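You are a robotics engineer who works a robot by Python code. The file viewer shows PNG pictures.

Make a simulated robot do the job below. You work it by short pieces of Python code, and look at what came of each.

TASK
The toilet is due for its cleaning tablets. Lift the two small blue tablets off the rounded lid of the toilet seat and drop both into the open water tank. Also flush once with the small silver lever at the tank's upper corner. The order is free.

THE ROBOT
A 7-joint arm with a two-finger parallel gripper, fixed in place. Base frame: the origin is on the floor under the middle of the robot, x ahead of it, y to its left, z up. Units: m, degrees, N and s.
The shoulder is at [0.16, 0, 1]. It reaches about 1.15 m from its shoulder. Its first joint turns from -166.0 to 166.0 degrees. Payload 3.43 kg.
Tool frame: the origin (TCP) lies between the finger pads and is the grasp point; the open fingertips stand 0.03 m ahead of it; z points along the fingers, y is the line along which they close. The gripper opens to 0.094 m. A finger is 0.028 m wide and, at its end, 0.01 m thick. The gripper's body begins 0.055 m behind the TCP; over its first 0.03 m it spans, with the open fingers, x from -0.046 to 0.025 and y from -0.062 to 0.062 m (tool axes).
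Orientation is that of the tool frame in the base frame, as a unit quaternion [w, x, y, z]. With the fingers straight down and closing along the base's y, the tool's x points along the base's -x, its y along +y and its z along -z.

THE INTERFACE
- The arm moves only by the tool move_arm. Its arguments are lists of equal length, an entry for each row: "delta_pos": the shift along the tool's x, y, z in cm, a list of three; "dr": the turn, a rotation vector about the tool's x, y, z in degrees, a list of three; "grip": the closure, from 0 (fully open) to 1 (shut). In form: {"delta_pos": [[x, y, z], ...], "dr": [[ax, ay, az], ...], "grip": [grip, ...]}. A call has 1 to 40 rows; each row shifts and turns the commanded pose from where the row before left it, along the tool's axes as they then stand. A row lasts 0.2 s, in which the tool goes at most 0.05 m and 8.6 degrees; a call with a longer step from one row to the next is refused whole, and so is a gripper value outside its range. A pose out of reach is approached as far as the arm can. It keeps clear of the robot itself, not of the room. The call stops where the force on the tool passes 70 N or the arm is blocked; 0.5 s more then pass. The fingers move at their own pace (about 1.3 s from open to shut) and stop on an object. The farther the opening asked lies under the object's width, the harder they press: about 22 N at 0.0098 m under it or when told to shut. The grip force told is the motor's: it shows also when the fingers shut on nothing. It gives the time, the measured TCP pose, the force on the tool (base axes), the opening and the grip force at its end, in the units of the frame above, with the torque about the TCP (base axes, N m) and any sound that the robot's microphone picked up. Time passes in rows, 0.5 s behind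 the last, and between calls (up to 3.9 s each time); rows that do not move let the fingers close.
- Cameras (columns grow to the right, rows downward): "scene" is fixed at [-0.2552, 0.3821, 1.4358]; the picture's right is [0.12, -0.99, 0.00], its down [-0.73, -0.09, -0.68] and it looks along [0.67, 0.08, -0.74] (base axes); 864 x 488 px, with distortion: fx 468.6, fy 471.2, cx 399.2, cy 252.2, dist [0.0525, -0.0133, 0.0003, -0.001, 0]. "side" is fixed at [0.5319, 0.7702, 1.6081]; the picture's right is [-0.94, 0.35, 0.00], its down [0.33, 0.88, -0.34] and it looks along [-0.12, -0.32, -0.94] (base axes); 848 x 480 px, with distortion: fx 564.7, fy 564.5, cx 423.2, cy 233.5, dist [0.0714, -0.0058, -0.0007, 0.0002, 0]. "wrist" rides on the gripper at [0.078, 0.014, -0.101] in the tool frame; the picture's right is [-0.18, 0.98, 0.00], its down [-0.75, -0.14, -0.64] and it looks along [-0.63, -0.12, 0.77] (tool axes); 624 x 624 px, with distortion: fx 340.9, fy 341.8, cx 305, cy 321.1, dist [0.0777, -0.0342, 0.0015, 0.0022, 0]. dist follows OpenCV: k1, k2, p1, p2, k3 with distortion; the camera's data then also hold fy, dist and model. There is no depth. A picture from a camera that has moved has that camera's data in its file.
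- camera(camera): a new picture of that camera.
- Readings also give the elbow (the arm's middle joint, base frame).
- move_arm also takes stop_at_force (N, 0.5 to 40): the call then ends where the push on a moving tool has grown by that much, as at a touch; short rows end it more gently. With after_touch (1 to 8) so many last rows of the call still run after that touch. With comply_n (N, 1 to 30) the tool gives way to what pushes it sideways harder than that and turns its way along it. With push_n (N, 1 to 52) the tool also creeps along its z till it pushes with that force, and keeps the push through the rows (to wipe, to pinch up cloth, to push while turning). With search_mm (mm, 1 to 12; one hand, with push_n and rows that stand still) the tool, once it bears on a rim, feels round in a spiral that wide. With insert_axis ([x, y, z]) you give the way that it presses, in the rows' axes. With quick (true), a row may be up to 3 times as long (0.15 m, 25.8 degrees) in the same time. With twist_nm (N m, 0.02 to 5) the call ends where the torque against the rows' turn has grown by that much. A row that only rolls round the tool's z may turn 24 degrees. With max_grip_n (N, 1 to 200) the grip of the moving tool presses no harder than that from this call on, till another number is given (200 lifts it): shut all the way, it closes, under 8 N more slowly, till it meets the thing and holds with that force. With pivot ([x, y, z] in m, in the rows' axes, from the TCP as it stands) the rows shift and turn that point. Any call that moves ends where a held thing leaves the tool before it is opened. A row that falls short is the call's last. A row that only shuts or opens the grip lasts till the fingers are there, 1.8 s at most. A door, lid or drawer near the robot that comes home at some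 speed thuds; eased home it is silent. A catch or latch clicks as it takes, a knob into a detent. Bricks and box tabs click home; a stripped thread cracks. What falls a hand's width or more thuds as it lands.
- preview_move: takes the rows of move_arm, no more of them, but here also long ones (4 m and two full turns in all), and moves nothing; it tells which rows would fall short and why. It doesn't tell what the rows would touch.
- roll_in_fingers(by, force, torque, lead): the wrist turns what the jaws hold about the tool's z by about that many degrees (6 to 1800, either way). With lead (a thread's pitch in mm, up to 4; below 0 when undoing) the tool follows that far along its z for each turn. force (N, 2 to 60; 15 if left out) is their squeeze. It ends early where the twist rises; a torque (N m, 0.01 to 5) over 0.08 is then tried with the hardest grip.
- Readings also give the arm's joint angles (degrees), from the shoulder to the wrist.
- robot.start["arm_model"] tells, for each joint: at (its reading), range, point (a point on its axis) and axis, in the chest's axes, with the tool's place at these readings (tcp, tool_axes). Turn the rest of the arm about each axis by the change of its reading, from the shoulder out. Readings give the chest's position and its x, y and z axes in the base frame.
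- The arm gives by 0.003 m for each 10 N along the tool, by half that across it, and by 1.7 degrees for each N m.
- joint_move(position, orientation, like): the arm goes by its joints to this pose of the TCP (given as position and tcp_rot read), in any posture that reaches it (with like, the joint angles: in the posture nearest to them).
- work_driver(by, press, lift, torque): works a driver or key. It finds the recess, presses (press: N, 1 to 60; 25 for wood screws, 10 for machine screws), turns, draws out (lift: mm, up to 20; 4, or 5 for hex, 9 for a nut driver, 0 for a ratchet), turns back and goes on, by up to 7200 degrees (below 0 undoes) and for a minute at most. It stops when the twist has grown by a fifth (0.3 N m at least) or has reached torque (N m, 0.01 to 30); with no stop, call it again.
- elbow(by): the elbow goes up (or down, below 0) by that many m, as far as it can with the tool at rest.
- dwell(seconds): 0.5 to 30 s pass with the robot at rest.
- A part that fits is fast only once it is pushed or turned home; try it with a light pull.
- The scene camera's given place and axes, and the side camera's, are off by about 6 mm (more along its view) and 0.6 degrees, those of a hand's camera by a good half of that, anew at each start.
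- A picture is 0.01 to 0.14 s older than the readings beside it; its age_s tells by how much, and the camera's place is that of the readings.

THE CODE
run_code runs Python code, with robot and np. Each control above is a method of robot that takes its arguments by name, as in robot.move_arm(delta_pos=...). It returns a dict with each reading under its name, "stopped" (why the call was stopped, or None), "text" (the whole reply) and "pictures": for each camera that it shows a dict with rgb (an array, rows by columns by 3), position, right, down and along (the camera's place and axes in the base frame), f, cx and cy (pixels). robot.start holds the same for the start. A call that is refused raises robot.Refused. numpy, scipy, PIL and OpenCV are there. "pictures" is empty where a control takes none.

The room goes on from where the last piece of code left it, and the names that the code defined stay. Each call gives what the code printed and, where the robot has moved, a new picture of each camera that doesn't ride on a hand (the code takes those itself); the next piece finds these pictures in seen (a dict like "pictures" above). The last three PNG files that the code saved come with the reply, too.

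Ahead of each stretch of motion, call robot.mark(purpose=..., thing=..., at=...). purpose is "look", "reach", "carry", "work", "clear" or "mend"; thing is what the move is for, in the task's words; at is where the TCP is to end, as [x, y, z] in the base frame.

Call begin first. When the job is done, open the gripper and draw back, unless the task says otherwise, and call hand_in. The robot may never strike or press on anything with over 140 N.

Request:
begin()

```text
The code runs in /workdir/runs/start0.
clock: 0.0
position: [0.6121, 0.1886, 0.9608]
tcp_rot: [-0.001, 0.0, 1.0, 0.0]
contact_force: [0.0, 0.3, 0.1]
moment: [-0.01, 0.02, 0.01]
width: 0.0943
finger_force: 0.0
joint angles: [-22.3, 12.6, 1.2, 125.9, -0.8, 40.9, 24.0]
elbow: [0.3007, 0.0562, 1.4774]
chest position: [0.1727, 0.0008, 0.998]
chest axes: [[0.9999, 0.0001, -0.0132], [-0.0001, 1.0, -0.0005], [0.0132, 0.0005, 0.9999]]
at 0 s; pictures: scene, side
```

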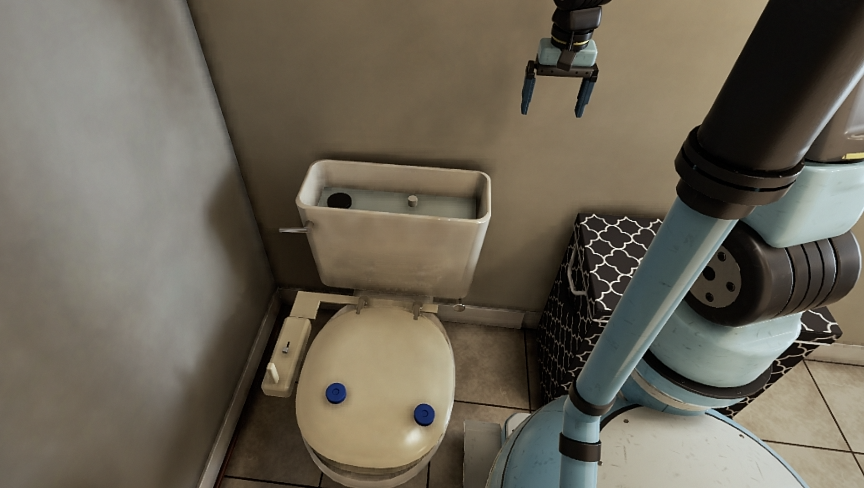

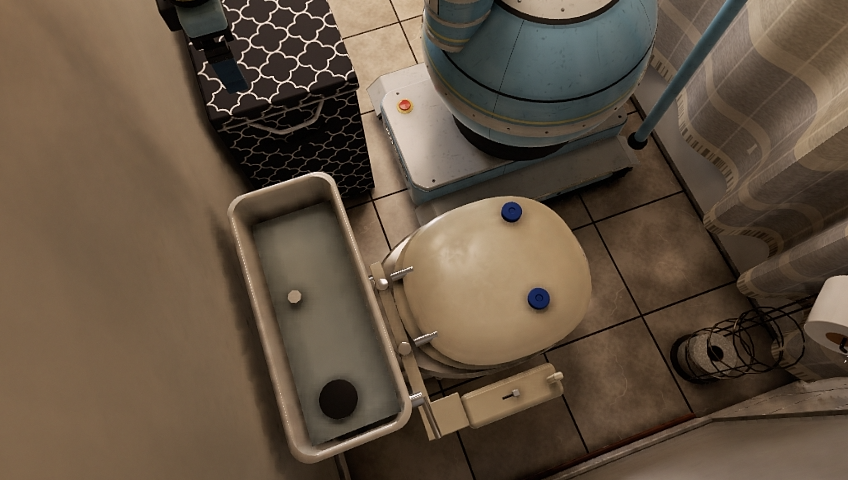

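```python
import cv2
from PIL import Image
s=robot.start
print({k:(v if k not in('pictures',) else list(v)) for k,v in s.items()})
P=s['pictures']
for k,v in P.items():
    print(k,{a:b for a,b in v.items() if a!='rgb'})
def crop(p,x0,y0,x1,y1,sc,name):
    im=p['rgb'][y0:y1,x0:x1]
    im=cv2.resize(im,None,fx=sc,fy=sc,interpolation=cv2.INTER_CUBIC)
    Image.fromarray(im).save(name)
crop(P['scene'],250,140,510,488,4,'a.png')
crop(P['side'],210,160,610,480,3,'b.png')
w=robot.camera(camera='wrist')
print(w.keys())
Image.fromarray(w['pictures']['wrist']['rgb']).save('c.png')
print({a:b for a,b in w['pictures']['wrist'].items() if a!='rgb'})
```

```text
{'stopped': None, 'text': 'clock: 0.0\nposition: [0.6121, 0.1886, 0.9608]\ntcp_rot: [-0.001, 0.0, 1.0, 0.0]\ncontact_force: [0.0, 0.3, 0.1]\nmoment: [-0.01, 0.02, 0.01]\nwidth: 0.0943\nfinger_force: 0.0\njoint angles: [-22.3, 12.6, 1.2, 125.9, -0.8, 40.9, 24.0]\nelbow: [0.3007, 0.0562, 1.4774]\nchest position: [0.1727, 0.0008, 0.998]\nchest axes: [[0.9999, 0.0001, -0.0132], [-0.0001, 1.0, -0.0005], [0.0132, 0.0005, 0.9999]]', 'clock': 0.0, 'position': [0.6121, 0.1886, 0.9608], 'tcp_rot': [-0.001, 0.0, 1.0, 0.0], 'contact_force': [0.0, 0.3, 0.1], 'moment': [-0.01, 0.02, 0.01], 'width': 0.0943, 'finger_force': 0.0, 'joint angles': [-22.3, 12.6, 1.2, 125.9, -0.8, 40.9, 24.0], 'elbow': [0.3007, 0.0562, 1.4774], 'chest position': [0.1727, 0.0008, 0.998], 'chest axes': [[0.9999, 0.0001, -0.0132], [-0.0001, 1.0, -0.0005], [0.0132, 0.0005, 0.9999]], 'pictures': ['scene', 'wrist', 'side'], 'arm_model': {'at': [-22.27, 12.62, 1.17, 125.85, -0.77, 40.88, 24.0], 'range': [[-164.0, 164.0], [-84.0, 118.0], [-147.0, 147.0], [2.0, 147.0], [-164.0, 164.0], [-115.0, 115.0], [-172.0, 172.0]], 'point': [[-0.0111, -0.0004, -0.1577], [-0.0132, -0.0005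, 0.0023], [0.0151, 0.0119, 0.1486], [0.1197, 0.0572, 0.4809], [0.236, 0.1076, 0.405], [0.4213, 0.1877, 0.1826], [0.4231, 0.1878, 0.1126]], 'axis': [[0.0132, 0.0005, -0.9999], [-0.379, 0.9254, -0.0046], [0.1894, 0.0824, 0.9784], [-0.3973, 0.9177, -0.0004], [0.6169, 0.2668, -0.7405], [-0.4065, 0.9136, -0.0094], [0.0253, 0.001, -0.9997]], 'slides': [False, False, False, False, False, False, False], 'tcp': [0.4265, 0.1879, -0.0223], 'tool_axes': [[-0.9997, 0.0002, -0.0253], [0.0002, 1.0, 0.001], [0.0253, 0.001, -0.9997]]}}
scene {'position': array([-0.2552,  0.3821,  1.4358]), 'right': array([ 0.1212, -0.9926,  0.    ]), 'down': array([-0.7304, -0.0891, -0.6772]), 'along': array([ 0.6722,  0.082 , -0.7358]), 'f': 468.6, 'cx': 399.2, 'cy': 252.2, 'fy': 471.2, 'dist': array([ 0.0525, -0.0133,  0.0003, -0.001 ,  0.    ]), 'model': 'radial', 'age_s': 0.087}
wrist {'position': array([0.5329, 0.203 , 1.0623]), 'right': array([ 1.829e-01,  9.831e-01, -5.000e-04]), 'down': array([ 0.7554, -0.1403,  0.6401]), 'along': array([ 0.6292, -0.1176, -0.7683]), 'f': 340.9, 'cx': 305.0, 'cy': 321.1, 'fy': 341.8, 'dist': array([ 0.0777, -0.0342,  0.0015,  0.0022,  0.    ]), 'model': 'radial', 'age_s': 0.094}
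side {'position': array([0.5319, 0.7702, 1.6081]), 'right': array([-0.9376,  0.3477,  0.    ]), 'down': array([ 0.3264,  0.8802, -0.3445]), 'along': array([-0.1198, -0.323 , -0.9388]), 'f': 564.7, 'cx': 423.2, 'cy': 233.5, 'fy': 564.5, 'dist': array([ 0.0714, -0.0058, -0.0007,  0.0002,  0.    ]), 'model': 'radial', 'age_s': 0.085}
dict_keys(['stopped', 'text', 'taken', 'pictures'])
{'position': array([0.5329, 0.203 , 1.0623]), 'right': array([ 1.829e-01,  9.831e-01, -5.000e-04]), 'down': array([ 0.7554, -0.1403,  0.6401]), 'along': array([ 0.6292, -0.1176, -0.7683]), 'f': 340.9, 'cx': 305.0, 'cy': 321.1, 'fy': 341.8, 'dist': array([ 0.0777, -0.0342,  0.0015,  0.0022,  0.    ]), 'model': 'radial', 'age_s': 0.094}
at 0 s; pictures: a.png, b.png, c.png
```

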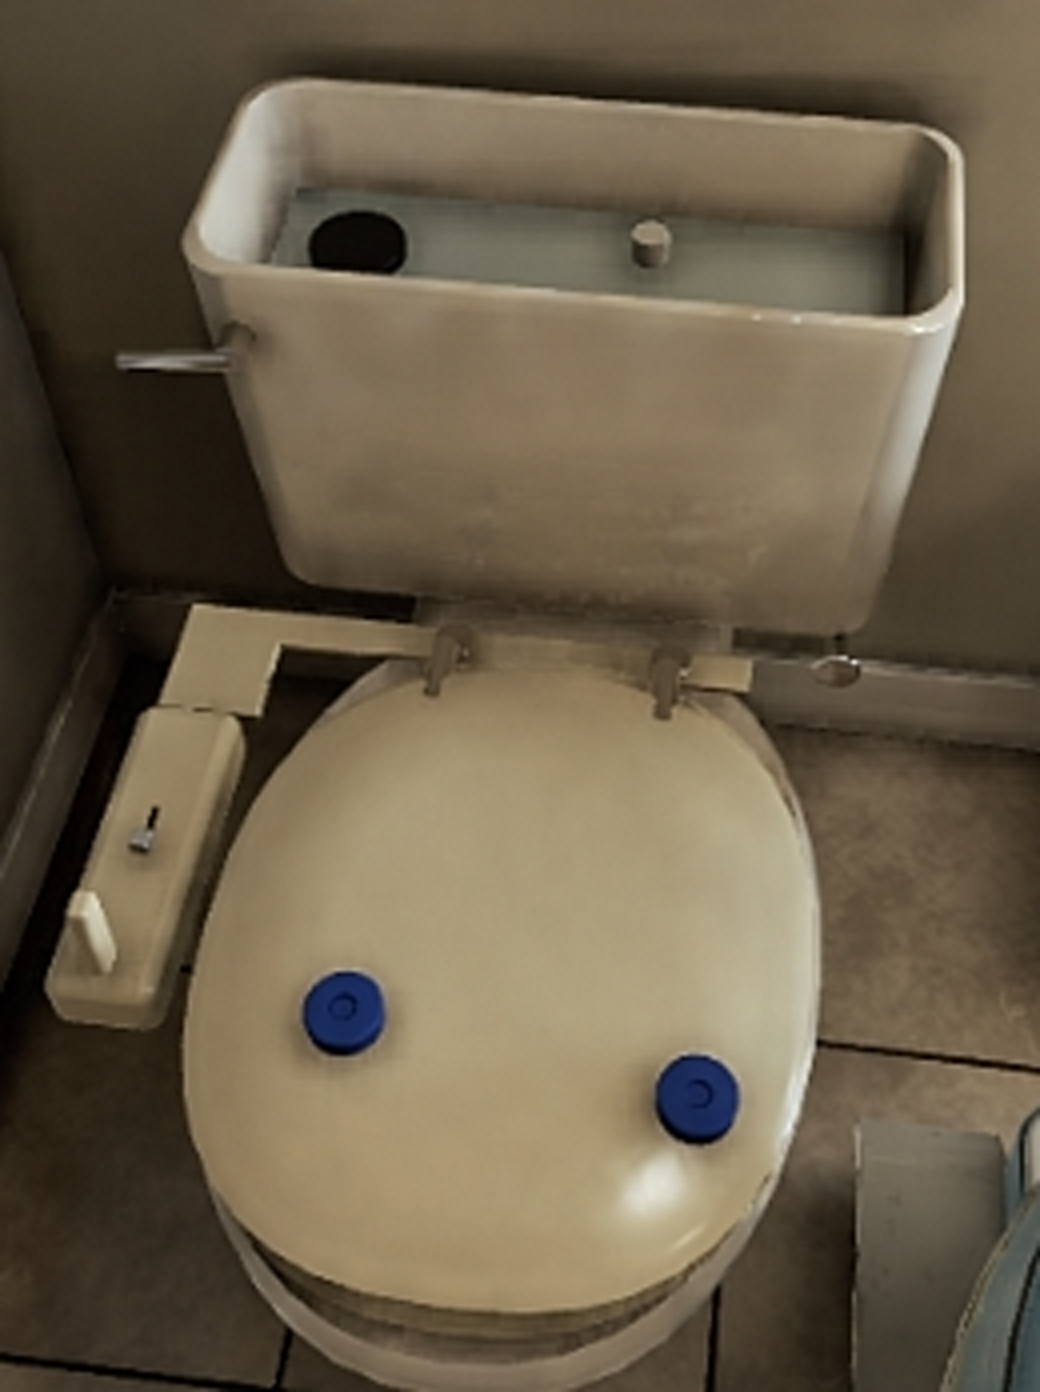

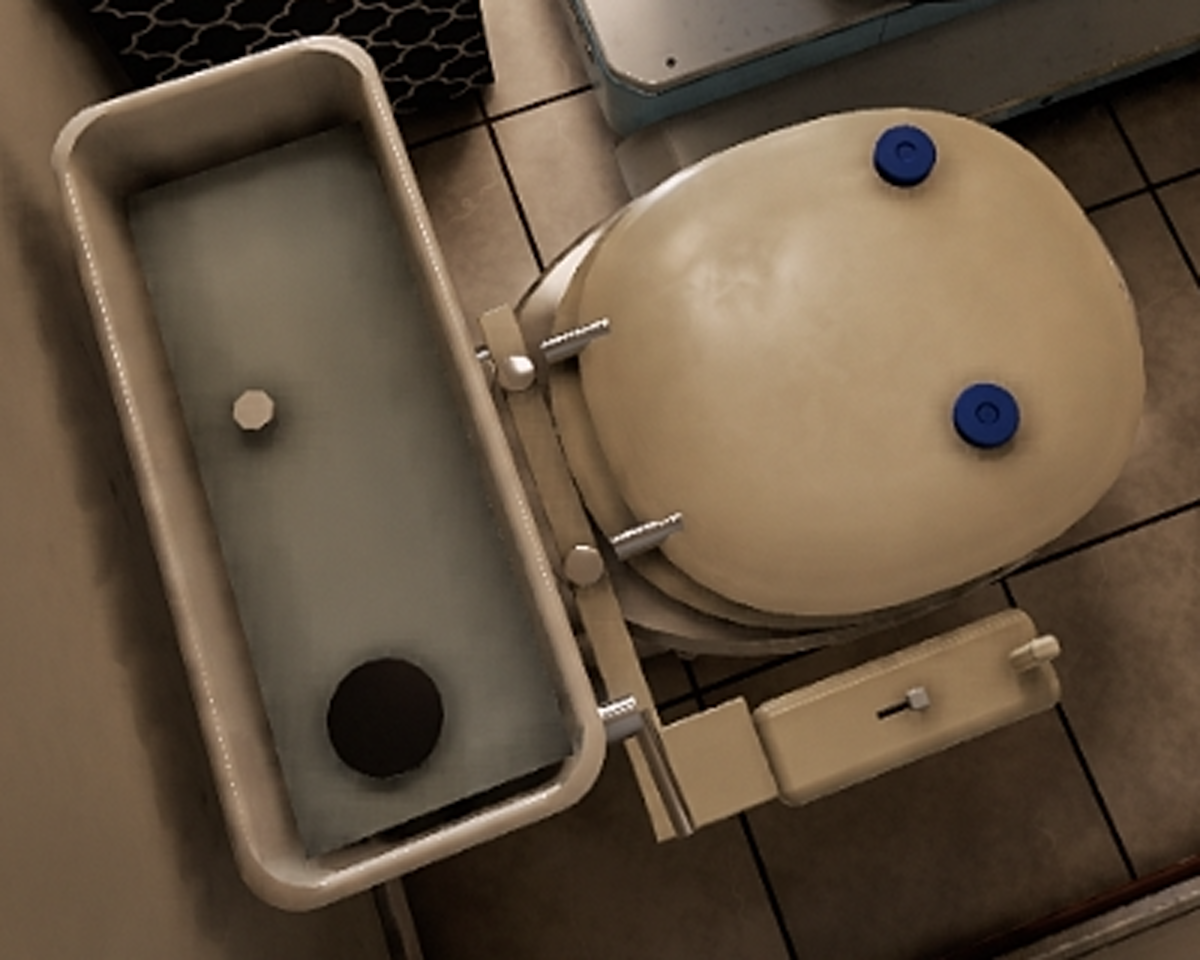

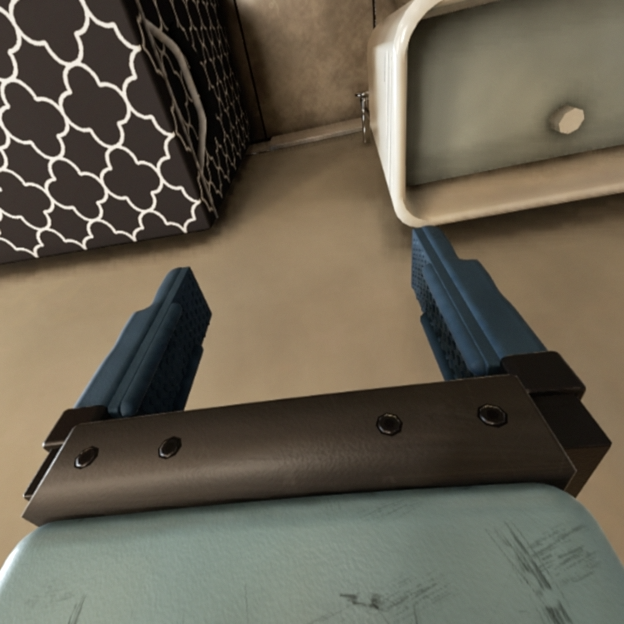

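```python
from scipy.spatial.transform import Rotation as Rot
def ray(p,u,v):
    K=np.array([[p['f'],0,p['cx']],[0,p.get('fy',p['f']),p['cy']],[0,0,1]])
    n=cv2.undistortPoints(np.array([[[u,v]]],float),K,np.array(p['dist']))[0,0]
    d=n[0]*np.array(p['right'])+n[1]*np.array(p['down'])+np.array(p['along'])
    return np.array(p['position'],float),d/np.linalg.norm(d)
def proj(p,X):
    K=np.array([[p['f'],0,p['cx']],[0,p.get('fy',p['f']),p['cy']],[0,0,1]])
    R=np.array([p['right'],p['down'],p['along']])
    Xc=(np.atleast_2d(X)-p['position'])@R.T
    return cv2.projectPoints(Xc.astype(float),np.zeros(3),np.zeros(3),K,np.array(p['dist']))[0][:,0]
def tri(*rs):
    A=np.zeros((3,3));b=np.zeros(3)
    for o,d in rs:
        M=np.eye(3)-np.outer(d,d);A+=M;b+=M@o
    X=np.linalg.solve(A,b)
    return X,[float(np.round(np.linalg.norm(np.cross(X-o,d)),4)) for o,d in rs]
def atz(r,z):
    o,d=r;return o+d*(z-o[2])/d[2]
np.set_printoptions(precision=4,suppress=True)
sc=lambda u,v:ray(P['scene'],250+(u+.5)/4-.5,140+(v+.5)/4-.5)
sd=lambda u,v:ray(P['side'],210+(u+.5)/3-.5,160+(v+.5)/3-.5)
for n,a,b in [('tabL',(343,1006),(987,413)),('tabR',(698,1094),(906,152)),('tube',(651,232),(253,409)),('float',(358,240),(385,718)),('lever tip',(120,360),(685,830)),('lever hub',(236,357),(641,714)),('bidet knob',(141,838),(919,699)),('bidet lever',(82,897),(1047,647))]:
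    print(n,tri(sc(*a),sd(*b)))
crop(P['scene'],270,205,330,255,16,'a.png')
crop(P['side'],390,375,460,450,14,'b.png')
def multi(items,name):
    ims=[cv2.resize(p['rgb'][y0:y1,x0:x1],None,fx=s,fy=s,interpolation=cv2.INTER_CUBIC) for p,x0,y0,x1,y1,s in items]
    Image.fromarray(np.hstack(ims)).save(name)
multi([(P['scene'],316,373,356,413,10),(P['scene'],404,394,444,434,10),(P['side'],519,278,559,318,10),(P['side'],491,192,531,232,10)],'c.png')
```

```text
tabL (array([0.209 , 0.5859, 0.4506]), [0.0036, 0.0036])
tabR (array([0.1828, 0.3848, 0.4497]), [0.0039, 0.0039])
tube (array([0.6622, 0.4636, 0.6398]), [0.0042, 0.0042])
float (array([0.643 , 0.6537, 0.6296]), [0.005, 0.005])
lever tip (array([0.5078, 0.7673, 0.6408]), [0.0029, 0.0029])
lever hub (array([0.5112, 0.7005, 0.6465]), [0.0071, 0.0071])
bidet knob (array([0.3234, 0.7437, 0.4078]), [0.004, 0.004])
bidet lever (array([0.2448, 0.7432, 0.4746]), [0.0045, 0.0045])
at 0 s; pictures: a.png, b.png, c.png
```

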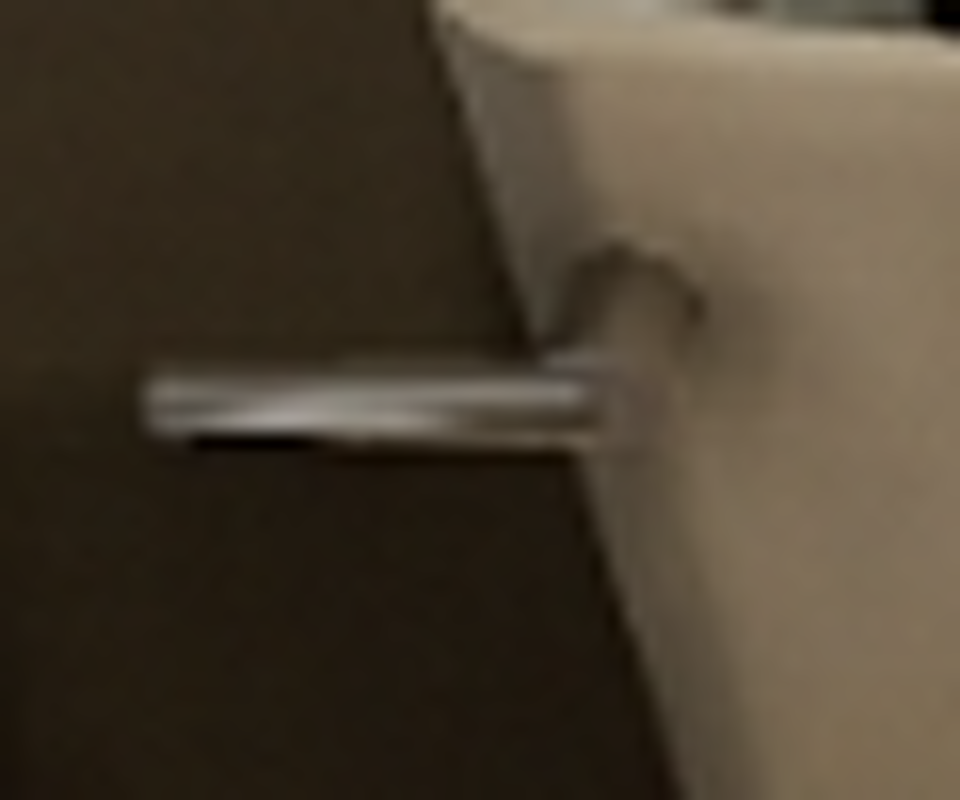

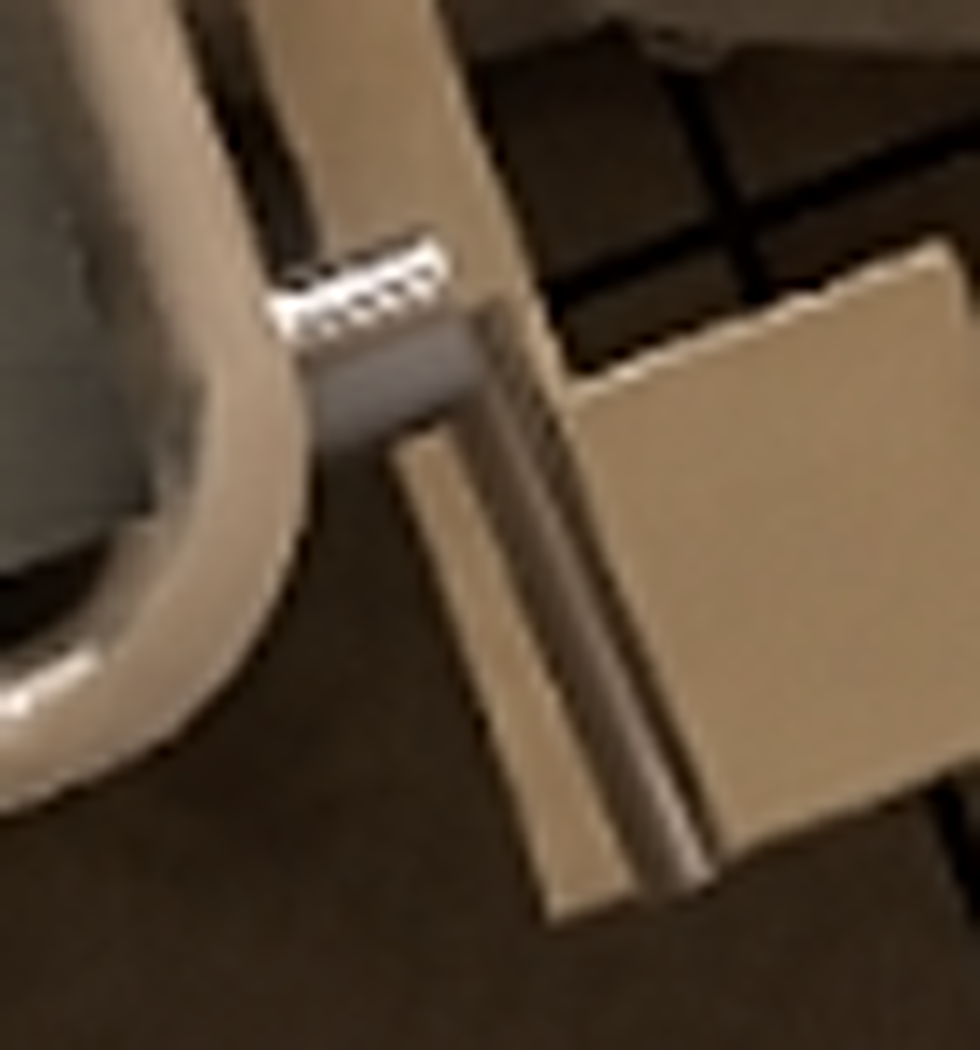

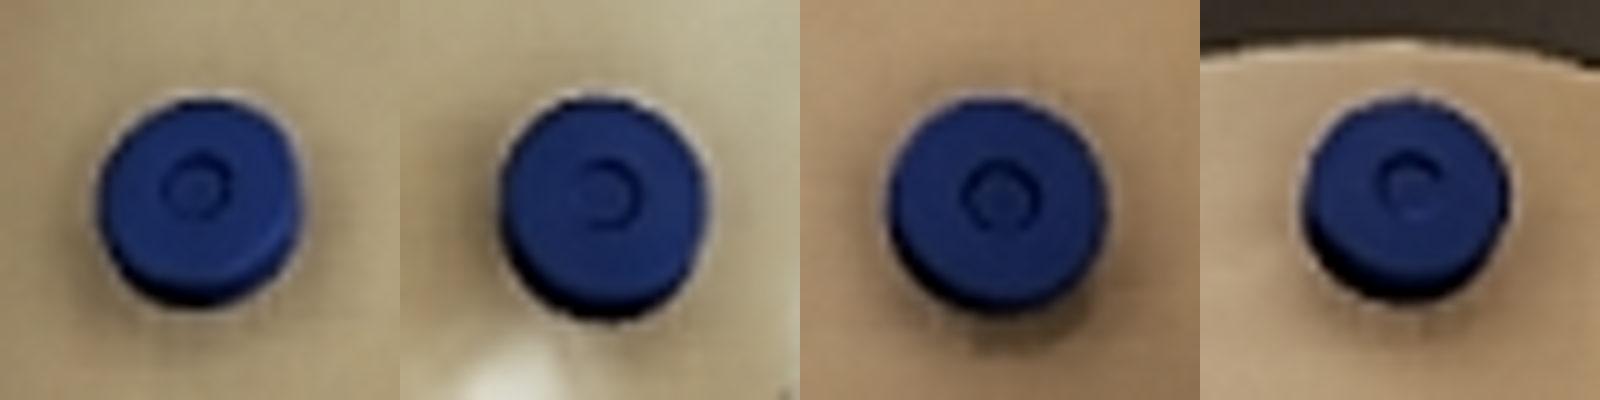

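```python
wr=lambda u,v:ray(P['wrist'],u,v)
print('tube',tri(sc(651,232),sd(253,409),wr(571,120)))
# rim corners outer
for n,a,b in [('front-left',(192,262),(592,788)),('back-left',(268,87),(262,898)),('back-right',(951,140),(62,128)),('front-right',(945,322),(358,44))]:
    print(n,tri(sc(*a),sd(*b)))
print(tri(sd(62,128),wr(404,222)))
for z in (0.70,0.72):
    print(z,[atz(sd(*q),z) for q in [(480,355),(572,620),(400,130),(150,540),(450,855),(200,75)]])
# floor / walls
for q in [(283,303),(222,478),(250,390),(520,328)]:
    print('floor',q,atz(ray(P['scene'],*q),0))
for q in [(560,470),(700,418)]:
    print('floor side',q,atz(ray(P['side'],*q),0))
# lid outline
for q in [(900,108),(1143,370),(830,615),(580,350),(1020,160),(1060,530),(700,165)]:
    print('lid',atz(sd(*q),0.425))
Image.fromarray(cv2.resize(P['scene']['rgb'],None,fx=2,fy=2,interpolation=cv2.INTER_CUBIC)).save('a.png')
Image.fromarray(cv2.resize(P['side']['rgb'],None,fx=2,fy=2,interpolation=cv2.INTER_CUBIC)).save('b.png')
print(proj(P['scene'],np.array([[.6121,.1886+.052,.9308],[.6121,.1886-.052,.9308]])),proj(P['side'],np.array([[.6121,.1886+.052,.9308],[.6121,.1886-.052,.9308]])),proj(P['wrist'],np.array([[.6121,.1886+.047,.9308],[.6121,.1886-.047,.9308]])))
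multi([(P['scene'],500,20,620,140,6),(P['side'],160,0,280,120,6)],'c.png')
```

```text
tube (array([0.6612, 0.4635, 0.6397]), [0.0045, 0.0041, 0.0016])
front-left (array([0.5478, 0.7294, 0.6866]), [0.0058, 0.0058])
back-left (array([0.7178, 0.7219, 0.6893]), [0.0036, 0.0036])
back-right (array([0.7128, 0.2786, 0.6911]), [0.0039, 0.0039])
front-right (array([0.536 , 0.2862, 0.6977]), [0.0067, 0.0067])
(array([0.7123, 0.2828, 0.6922]), [0.0013, 0.0013])
0.7 [array([0.5269, 0.5008, 0.7   ]), array([0.5271, 0.6538, 0.7   ]), array([0.5275, 0.356 , 0.7   ]), array([0.7225, 0.5361, 0.7   ]), array([0.6218, 0.7398, 0.7   ]), array([0.6265, 0.2821, 0.7   ])]
0.72 [array([0.527 , 0.5067, 0.72  ]), array([0.5272, 0.6564, 0.72  ]), array([0.5276, 0.3651, 0.72  ]), array([0.7183, 0.5413, 0.72  ]), array([0.6198, 0.7405, 0.72  ]), array([0.6244, 0.2929, 0.72  ])]
floor (283, 303) [0.7462 0.9459 0.    ]
floor (222, 478) [0.1309 0.9382 0.    ]
floor (250, 390) [0.3959 0.9506 0.    ]
floor (520, 328) [0.742  0.0638 0.    ]
floor side (560, 470) [0.2214 0.9535 0.    ]
floor side (700, 418) [-0.1805  0.962  -0.    ]
lid [0.1639 0.3455 0.425 ]
lid [0.0831 0.5945 0.425 ]
lid [0.3593 0.6765 0.425 ]
lid [0.4565 0.4408 0.425 ]
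lid [0.0967 0.4161 0.425 ]
lid [0.1877 0.6779 0.425 ]
lid [0.3232 0.3362 0.425 ]
[[522.0306 111.8718]
 [575.7774 114.9021]] [[237.2609  85.3075]
 [218.7427  27.1251]] [[414.3343 253.2066]
 [205.7466 286.9512]]
at 0 s; pictures: a.png, b.png, c.png
```

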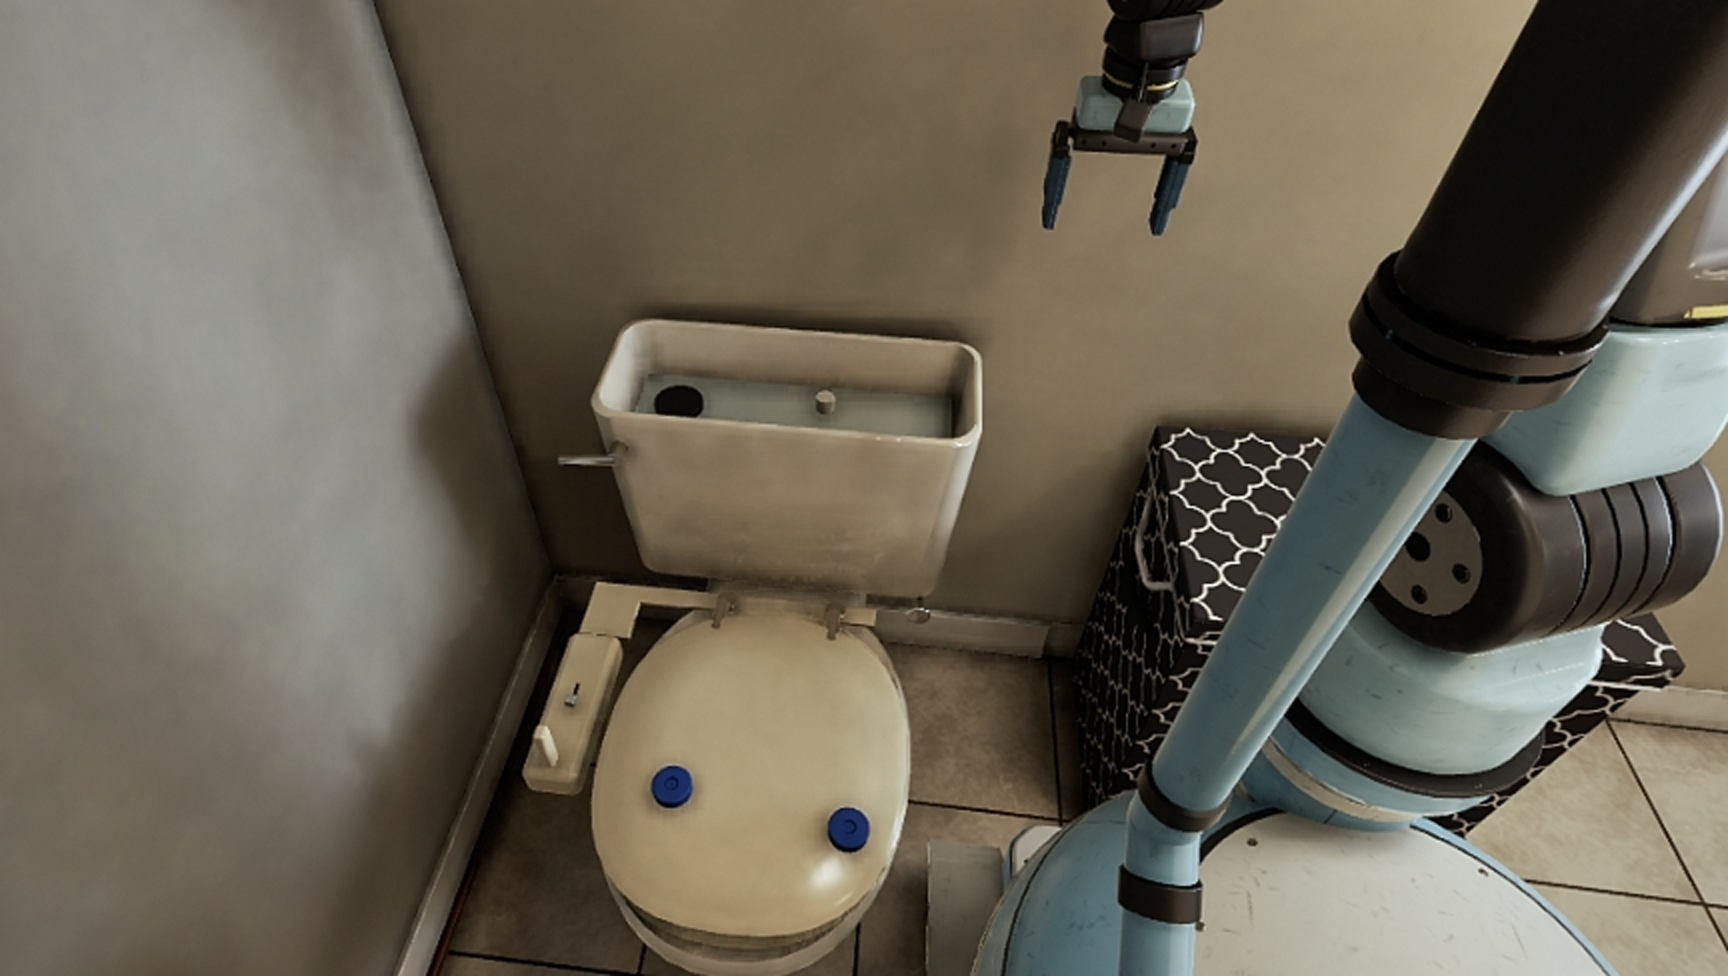

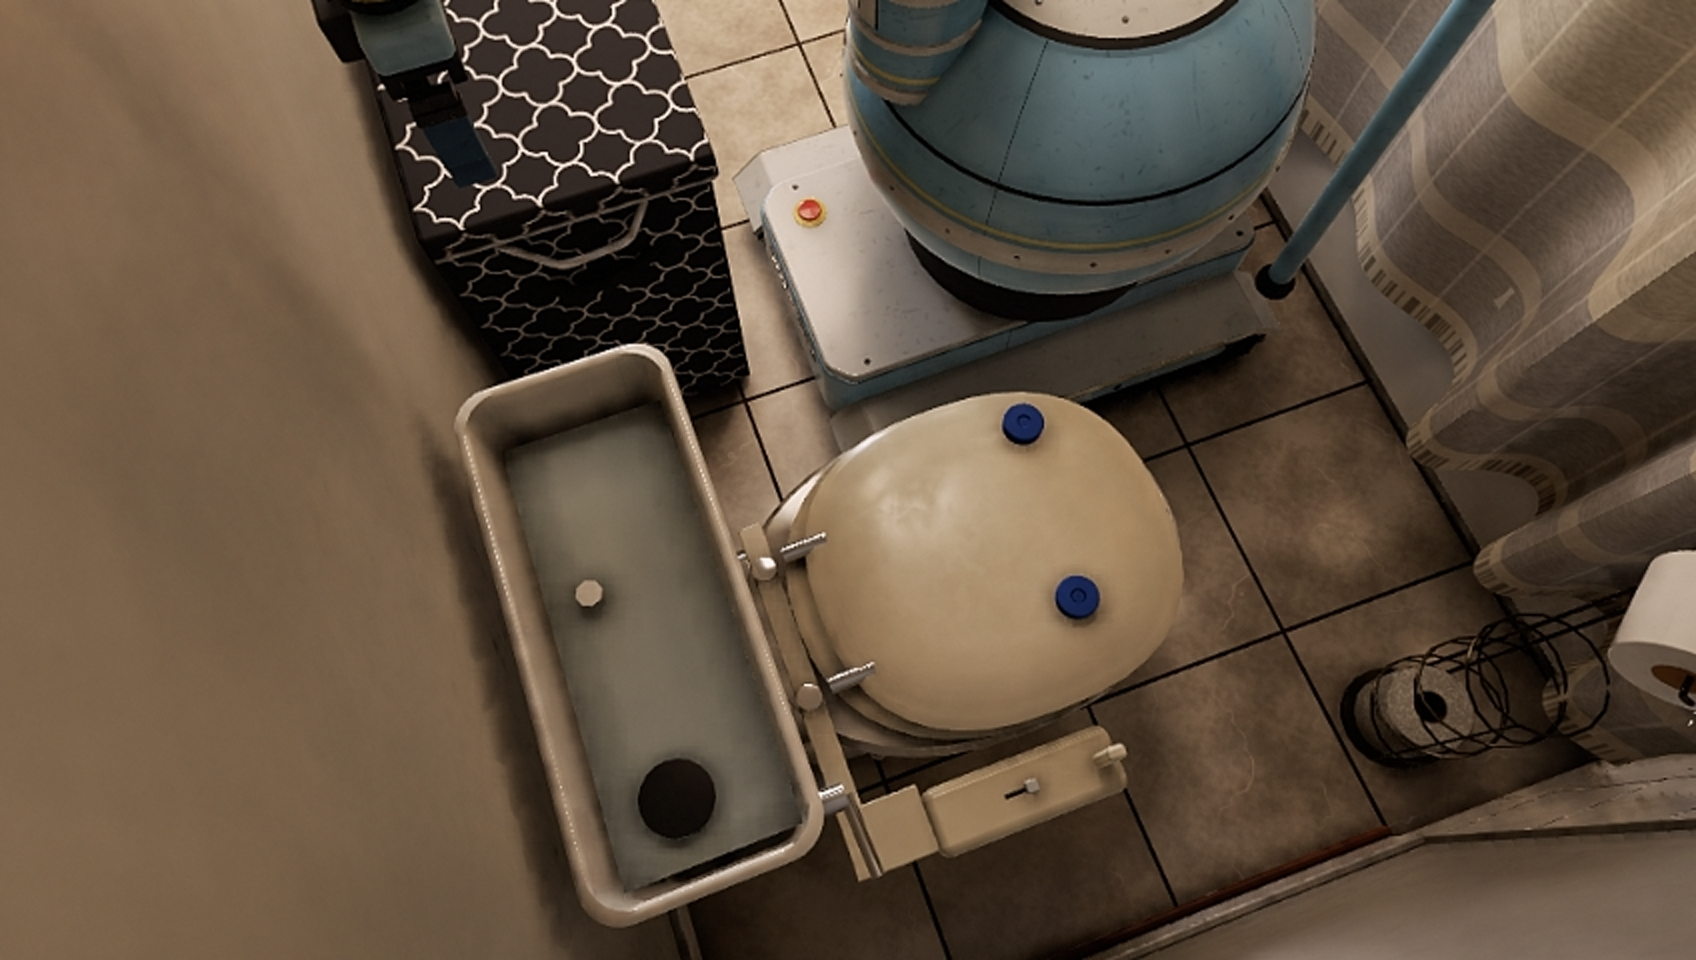

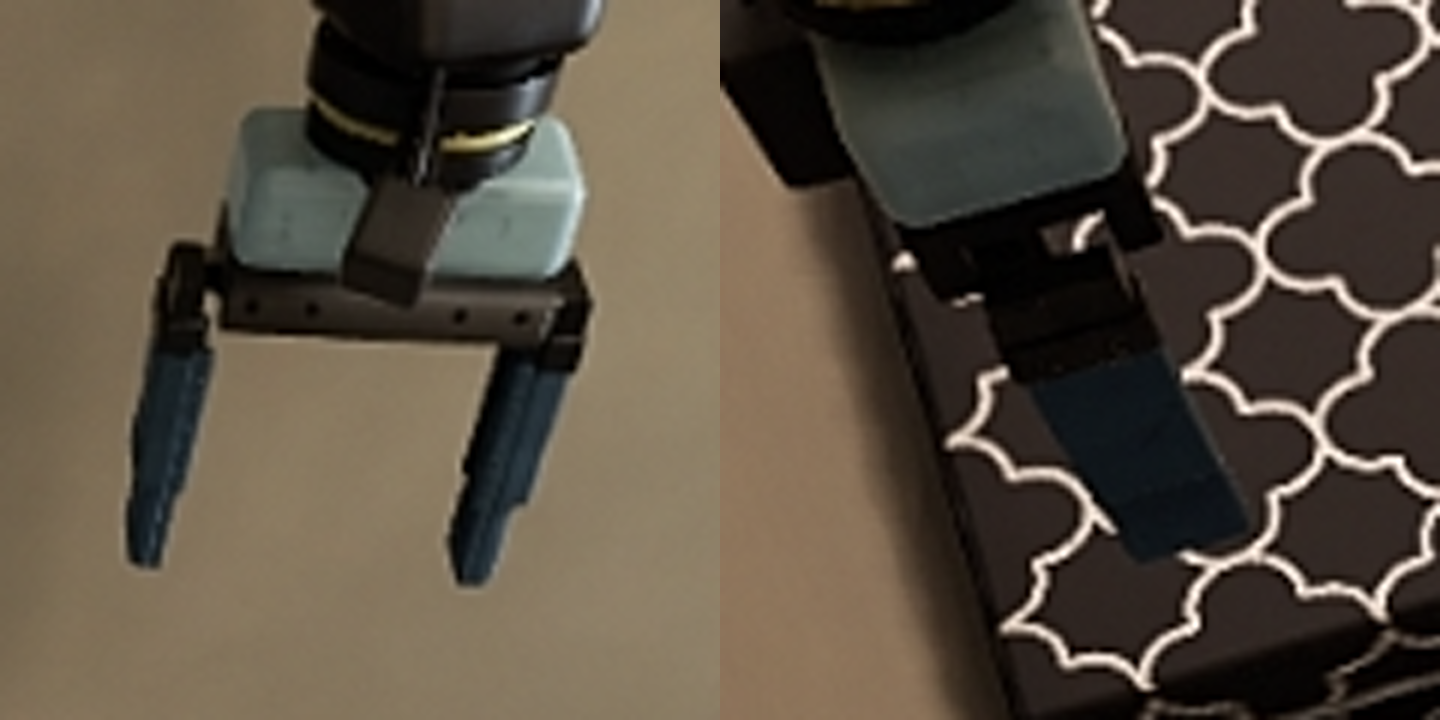

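```python
from scipy.spatial.transform import Slerp
from scipy.special import comb
cur=dict(robot.start)
def RofQ(q): return Rot.from_quat([q[1],q[2],q[3],q[0]])
R0=Rot.from_matrix(np.array([[-1,0,0],[0,1,0],[0,0,-1.]]))
def yaw(a): return Rot.from_euler('z',a,degrees=True)*R0
gcur=0.0
def bez(pts,t):
    pts=np.array(pts,float);n=len(pts)-1;t=np.atleast_1d(t)[:,None]
    return sum(comb(n,i)*t**i*(1-t)**(n-i)*pts[i] for i in range(n+1))
def path(pts,Ra,Rb,ga,gb,step=0.042,rstep=7.5,rspan=(0,1),gspan=(0,1),nmin=3):
    t=np.linspace(0,1,600);C=bez(pts,t)
    L=np.r_[0,np.cumsum(np.linalg.norm(np.diff(C,axis=0),axis=1))]
    sl=Slerp([0,1],Rot.concatenate([Ra,Rb]))
    for n in range(nmin,80):
        k=np.arange(n)+.5
        v=np.minimum(1,np.minimum(k,n-k)/2.5);s=np.cumsum(v)/v.sum()
        X=np.array([np.interp(s*L[-1],L,C[:,i]) for i in range(3)]).T
        u=np.clip((s-rspan[0])/(rspan[1]-rspan[0]),0,1)
        if rspan!=(0,1): u=.5*u+.5*(3*u**2-2*u**3)
        ang=np.degrees((Ra.inv()*Rb).magnitude())
        if np.diff(np.r_[0,s]).max()*L[-1]<=step and np.diff(np.r_[0,u]).max()*ang<=rstep: break
    g=ga+(gb-ga)*np.clip((s-gspan[0])/(gspan[1]-gspan[0]),0,1)
    return [(X[i],sl(min(1,u[i])),float(g[i])) for i in range(n)]
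def pose(): return np.array(cur['position'],float),RofQ(cur['tcp_rot'])
def rows(seq,start=None):
    p,R=start or pose();dp=[];dr=[];g=[]
    for X,Rn,gg in seq:
        dp.append((R.inv().apply(np.array(X)-p)*100).round(4).tolist());dr.append((R.inv()*Rn).as_rotvec(degrees=True).round(4).tolist());g.append(round(gg,4));p,R=np.array(X),Rn
    return dict(delta_pos=dp,dr=dr,grip=g)
def go(seq,**kw):
    global cur,gcur
    r=robot.move_arm(**rows(seq),**kw);cur=r;gcur=seq[-1][2]
    print(r['text']);print('stopped:',r['stopped']);return r
def wrist(name='w.png'):
    p=robot.camera(camera='wrist')['pictures']['wrist']
    Image.fromarray(cv2.resize(p['rgb'],None,fx=2,fy=2,interpolation=cv2.INTER_CUBIC)).save(name);return p
p,R=pose()
H1=np.array([0.183,0.383,0.55])
seq=path([p,[0.42,0.38,0.90],[0.183,0.39,0.76],H1],R,yaw(62),0,0.2)
print(len(seq));print(robot.preview_move(**rows(seq))['text'])
chk=[(H1,yaw(62),.2),([.183,.385,.465],yaw(62),.2),([.25,.41,.75],yaw(55),.2),([.62,.38,.78],yaw(10),.2),([.62,.38,.69],yaw(10),.2),([.62,.38,.78],yaw(10),.2),([.21,.586,.7],yaw(30),.2),([.21,.586,.465],yaw(30),.2),([.3,.586,.78],yaw(30),.2),([.62,.55,.78],yaw(0),.2),([.5,.76,.78],yaw(0),.2),([.5,.76,.64],yaw(0),.2)]
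print(robot.preview_move(**rows(chk))['text'])
```

```text
19
every row is in reach
every row is in reach
at 0 s; pictures: scene, side
```

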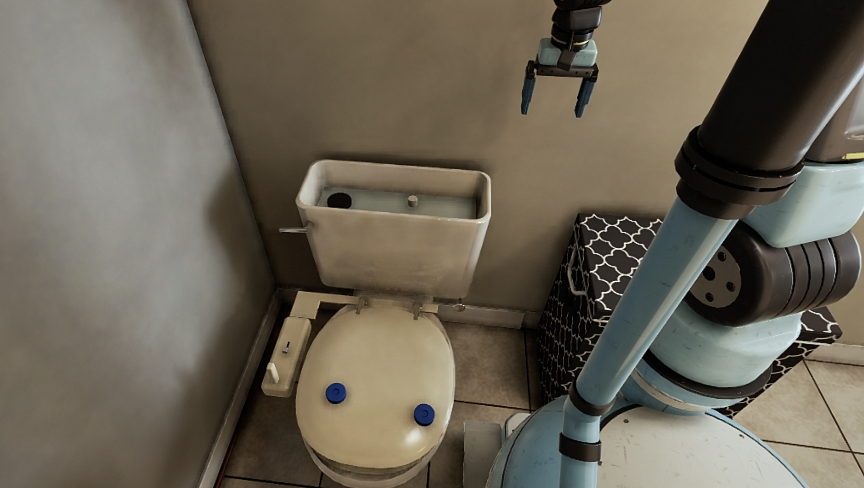

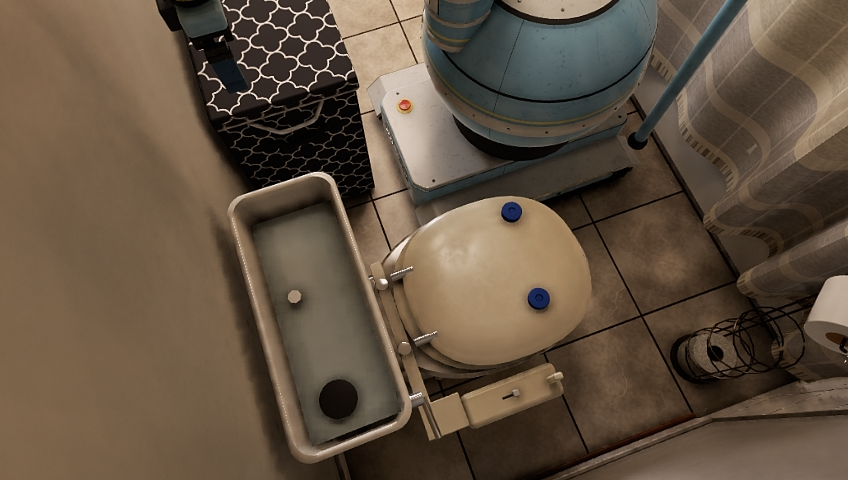

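```python
robot.mark(purpose='reach',thing='first blue tablet',at=[0.183,0.385,0.463])
go(seq)
W1=wrist()
print({a:b for a,b in W1.items() if a!='rgb'})
print(proj(W1,np.array([[0.1828,0.3848,0.4497],[0.209,0.5859,0.4506]])))
```

```text
clock: 4.8
position: [0.1843, 0.3828, 0.5516]
tcp_rot: [0.0, -0.513, 0.858, 0.002]
contact_force: [0.6, -0.2, 0.3]
moment: [-0.02, -0.02, 0.01]
width: 0.0748
finger_force: 0.1
joint angles: [-92.8, 62.3, -5.4, 133.5, -16.3, -16.5, 44.3]
elbow: [0.1391, 0.4604, 1.1949]
joints allow a turn about the tool's z of: [260.0, -130.0]
chest position: [0.167, 0.0007, 0.9984]
chest axes: [[1.0, -0.0001, -0.0071], [0.0001, 1.0, -0.0006], [0.0071, 0.0006, 1.0]]
stopped: None
{'position': array([0.1327, 0.3202, 0.6507]), 'right': array([-0.7773,  0.6291,  0.003 ]), 'down': array([0.484 , 0.5949, 0.6417]), 'along': array([ 0.4019,  0.5002, -0.767 ]), 'f': 340.9, 'cx': 305.0, 'cy': 321.1, 'fy': 341.8, 'dist': array([ 0.0777, -0.0342,  0.0015,  0.0022,  0.    ]), 'model': 'radial', 'age_s': 0.062}
[[306.8946 210.7342]
 [421.9973 393.9453]]
at 5 s; pictures: scene, side, w.png
```

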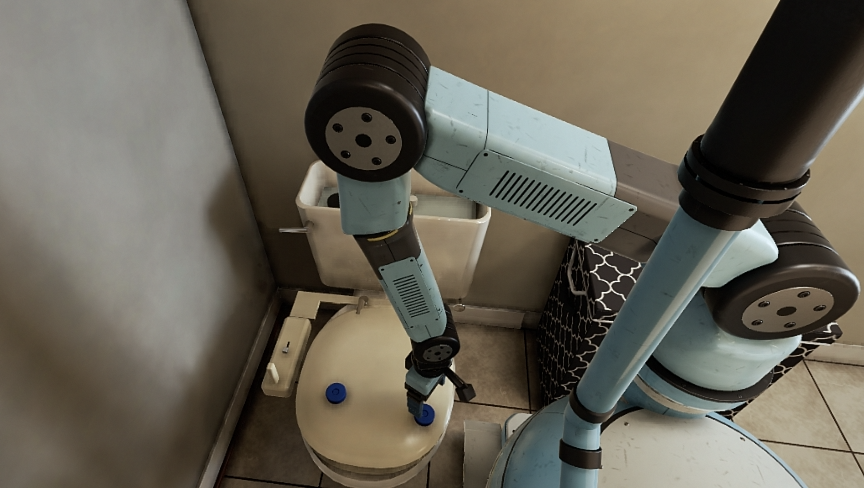

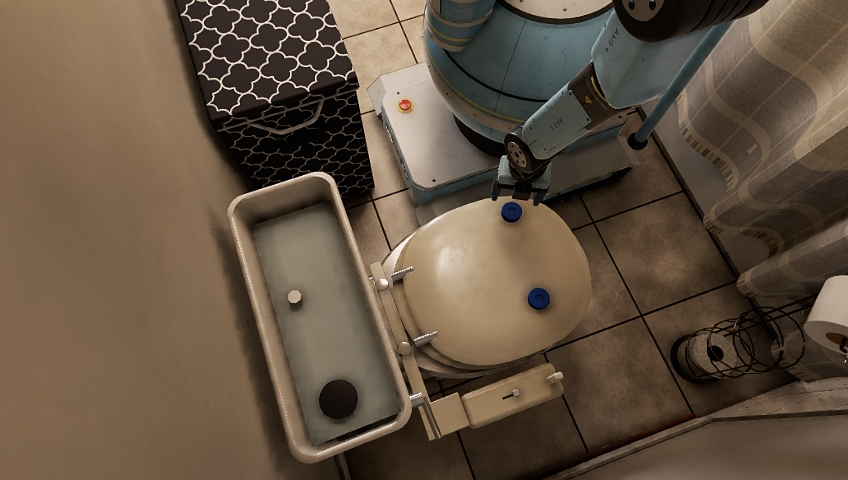

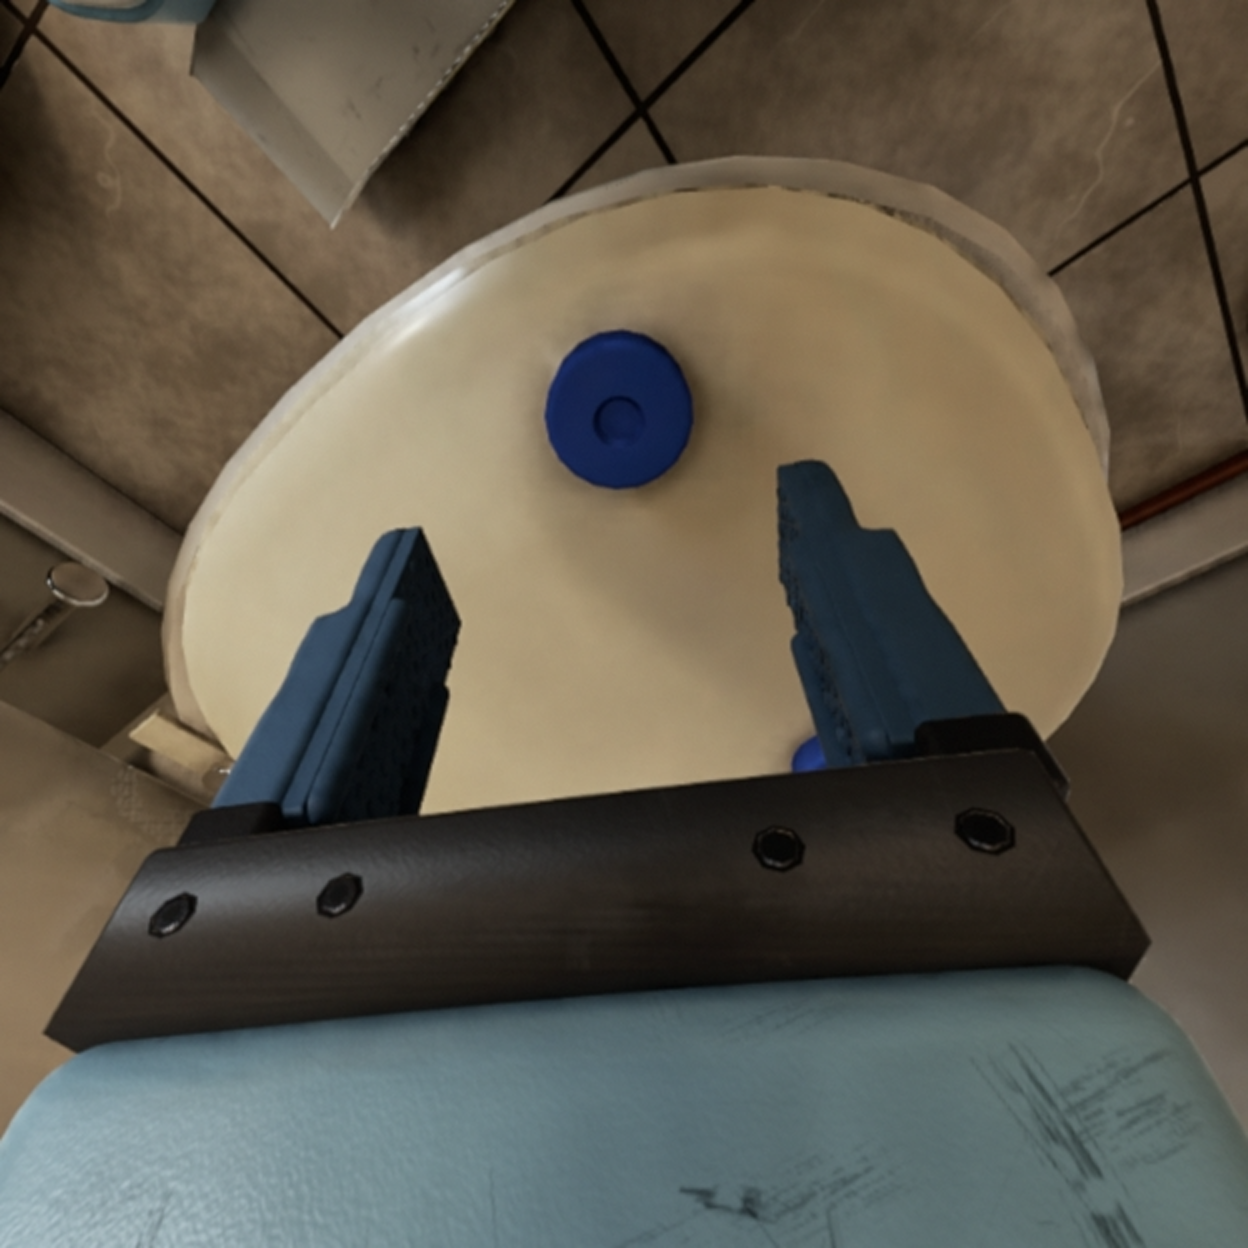

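```python
w1=lambda u,v:ray(W1,(u+.5)/2-.5,(v+.5)/2-.5)
X,e=tri(sc(698,1094),sd(906,152),w1(619,420));print(X,e)
print(tri(sc(698,1094),w1(619,420)),tri(sd(906,152),w1(619,420)))
print('dia',np.linalg.norm(atz(w1(545,415),X[2]-.002)-atz(w1(693,412),X[2]-.002)))
# silhouettes
def mask(p,c,r):
    im=p['rgb'].astype(float);x0,y0=int(c[0]-r),int(c[1]-r)
    sub=cv2.resize(im[y0:y0+2*r,x0:x0+2*r],None,fx=8,fy=8,interpolation=cv2.INTER_CUBIC)
    R_=sub[...,0];m=(R_<(np.percentile(R_,80)*0.85+np.percentile(R_,8))/2).astype(np.uint8)
    cs,_=cv2.findContours(m,cv2.RETR_EXTERNAL,cv2.CHAIN_APPROX_NONE);c=max(cs,key=cv2.contourArea)[:,0].astype(float)
    return (c+.5)/8-.5+[x0,y0]
th=np.linspace(0,2*np.pi,48,endpoint=False);D=np.c_[np.cos(th),np.sin(th)]
from scipy.optimize import least_squares
def model(c,r,h,ax,ay,b=0.002):
    Rm=Rot.from_rotvec([ax,ay,0]);pts=[]
    for rr,z in[(r-b,0),(r,-b),(r,-h+b),(r-b,-h)]:
        pts.append(np.c_[rr*D,np.full(len(D),z)])
    return Rm.apply(np.vstack(pts))+c
def fit(views,X0):
    S=[(mask(p,c,r)@D.T).max(0) for p,c,r in views]
    def res(x):
        o=[]
        for (p,c,r),s_ in zip(views,S):
            q=proj(p,model(X0,*x));q=q-proj(p,X0)+np.array(c)
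            o.append((q@D.T).max(0)-s_)
        return np.concatenate(o)
    f=least_squares(res,[.023,.018,0,0]);print(f.x[:2],np.degrees(f.x[2:]),np.std(f.fun));return f.x
fit([(W1,(309.2,210),50),(P['scene'],(424.1,413.1),14),(P['side'],(511.7,210.3),13)],X)
crop(W1,260,155,360,255,9,'a.png')
for d in (0.014,-0.014):
  p,R=pose();print(2*proj(W1,p+R.apply([[d,.0374,.03],[d,-.0374,.03]])))
```

```text
[0.1823 0.3849 0.4497] [0.0043, 0.0036, 0.001]
(array([0.1784, 0.3811, 0.463 ]), [0.0003, 0.0003]) (array([0.1813, 0.3869, 0.4466]), [0.001, 0.001])
dia 0.04458298305333412
[0.0226 0.0141] [ 6.666  -0.2914] 0.3492351640110672
[[775.7168 459.5612]
 [421.5485 521.2806]]
[[779.3711 574.2703]
 [463.9685 622.6458]]
at 5 s; pictures: a.png
```

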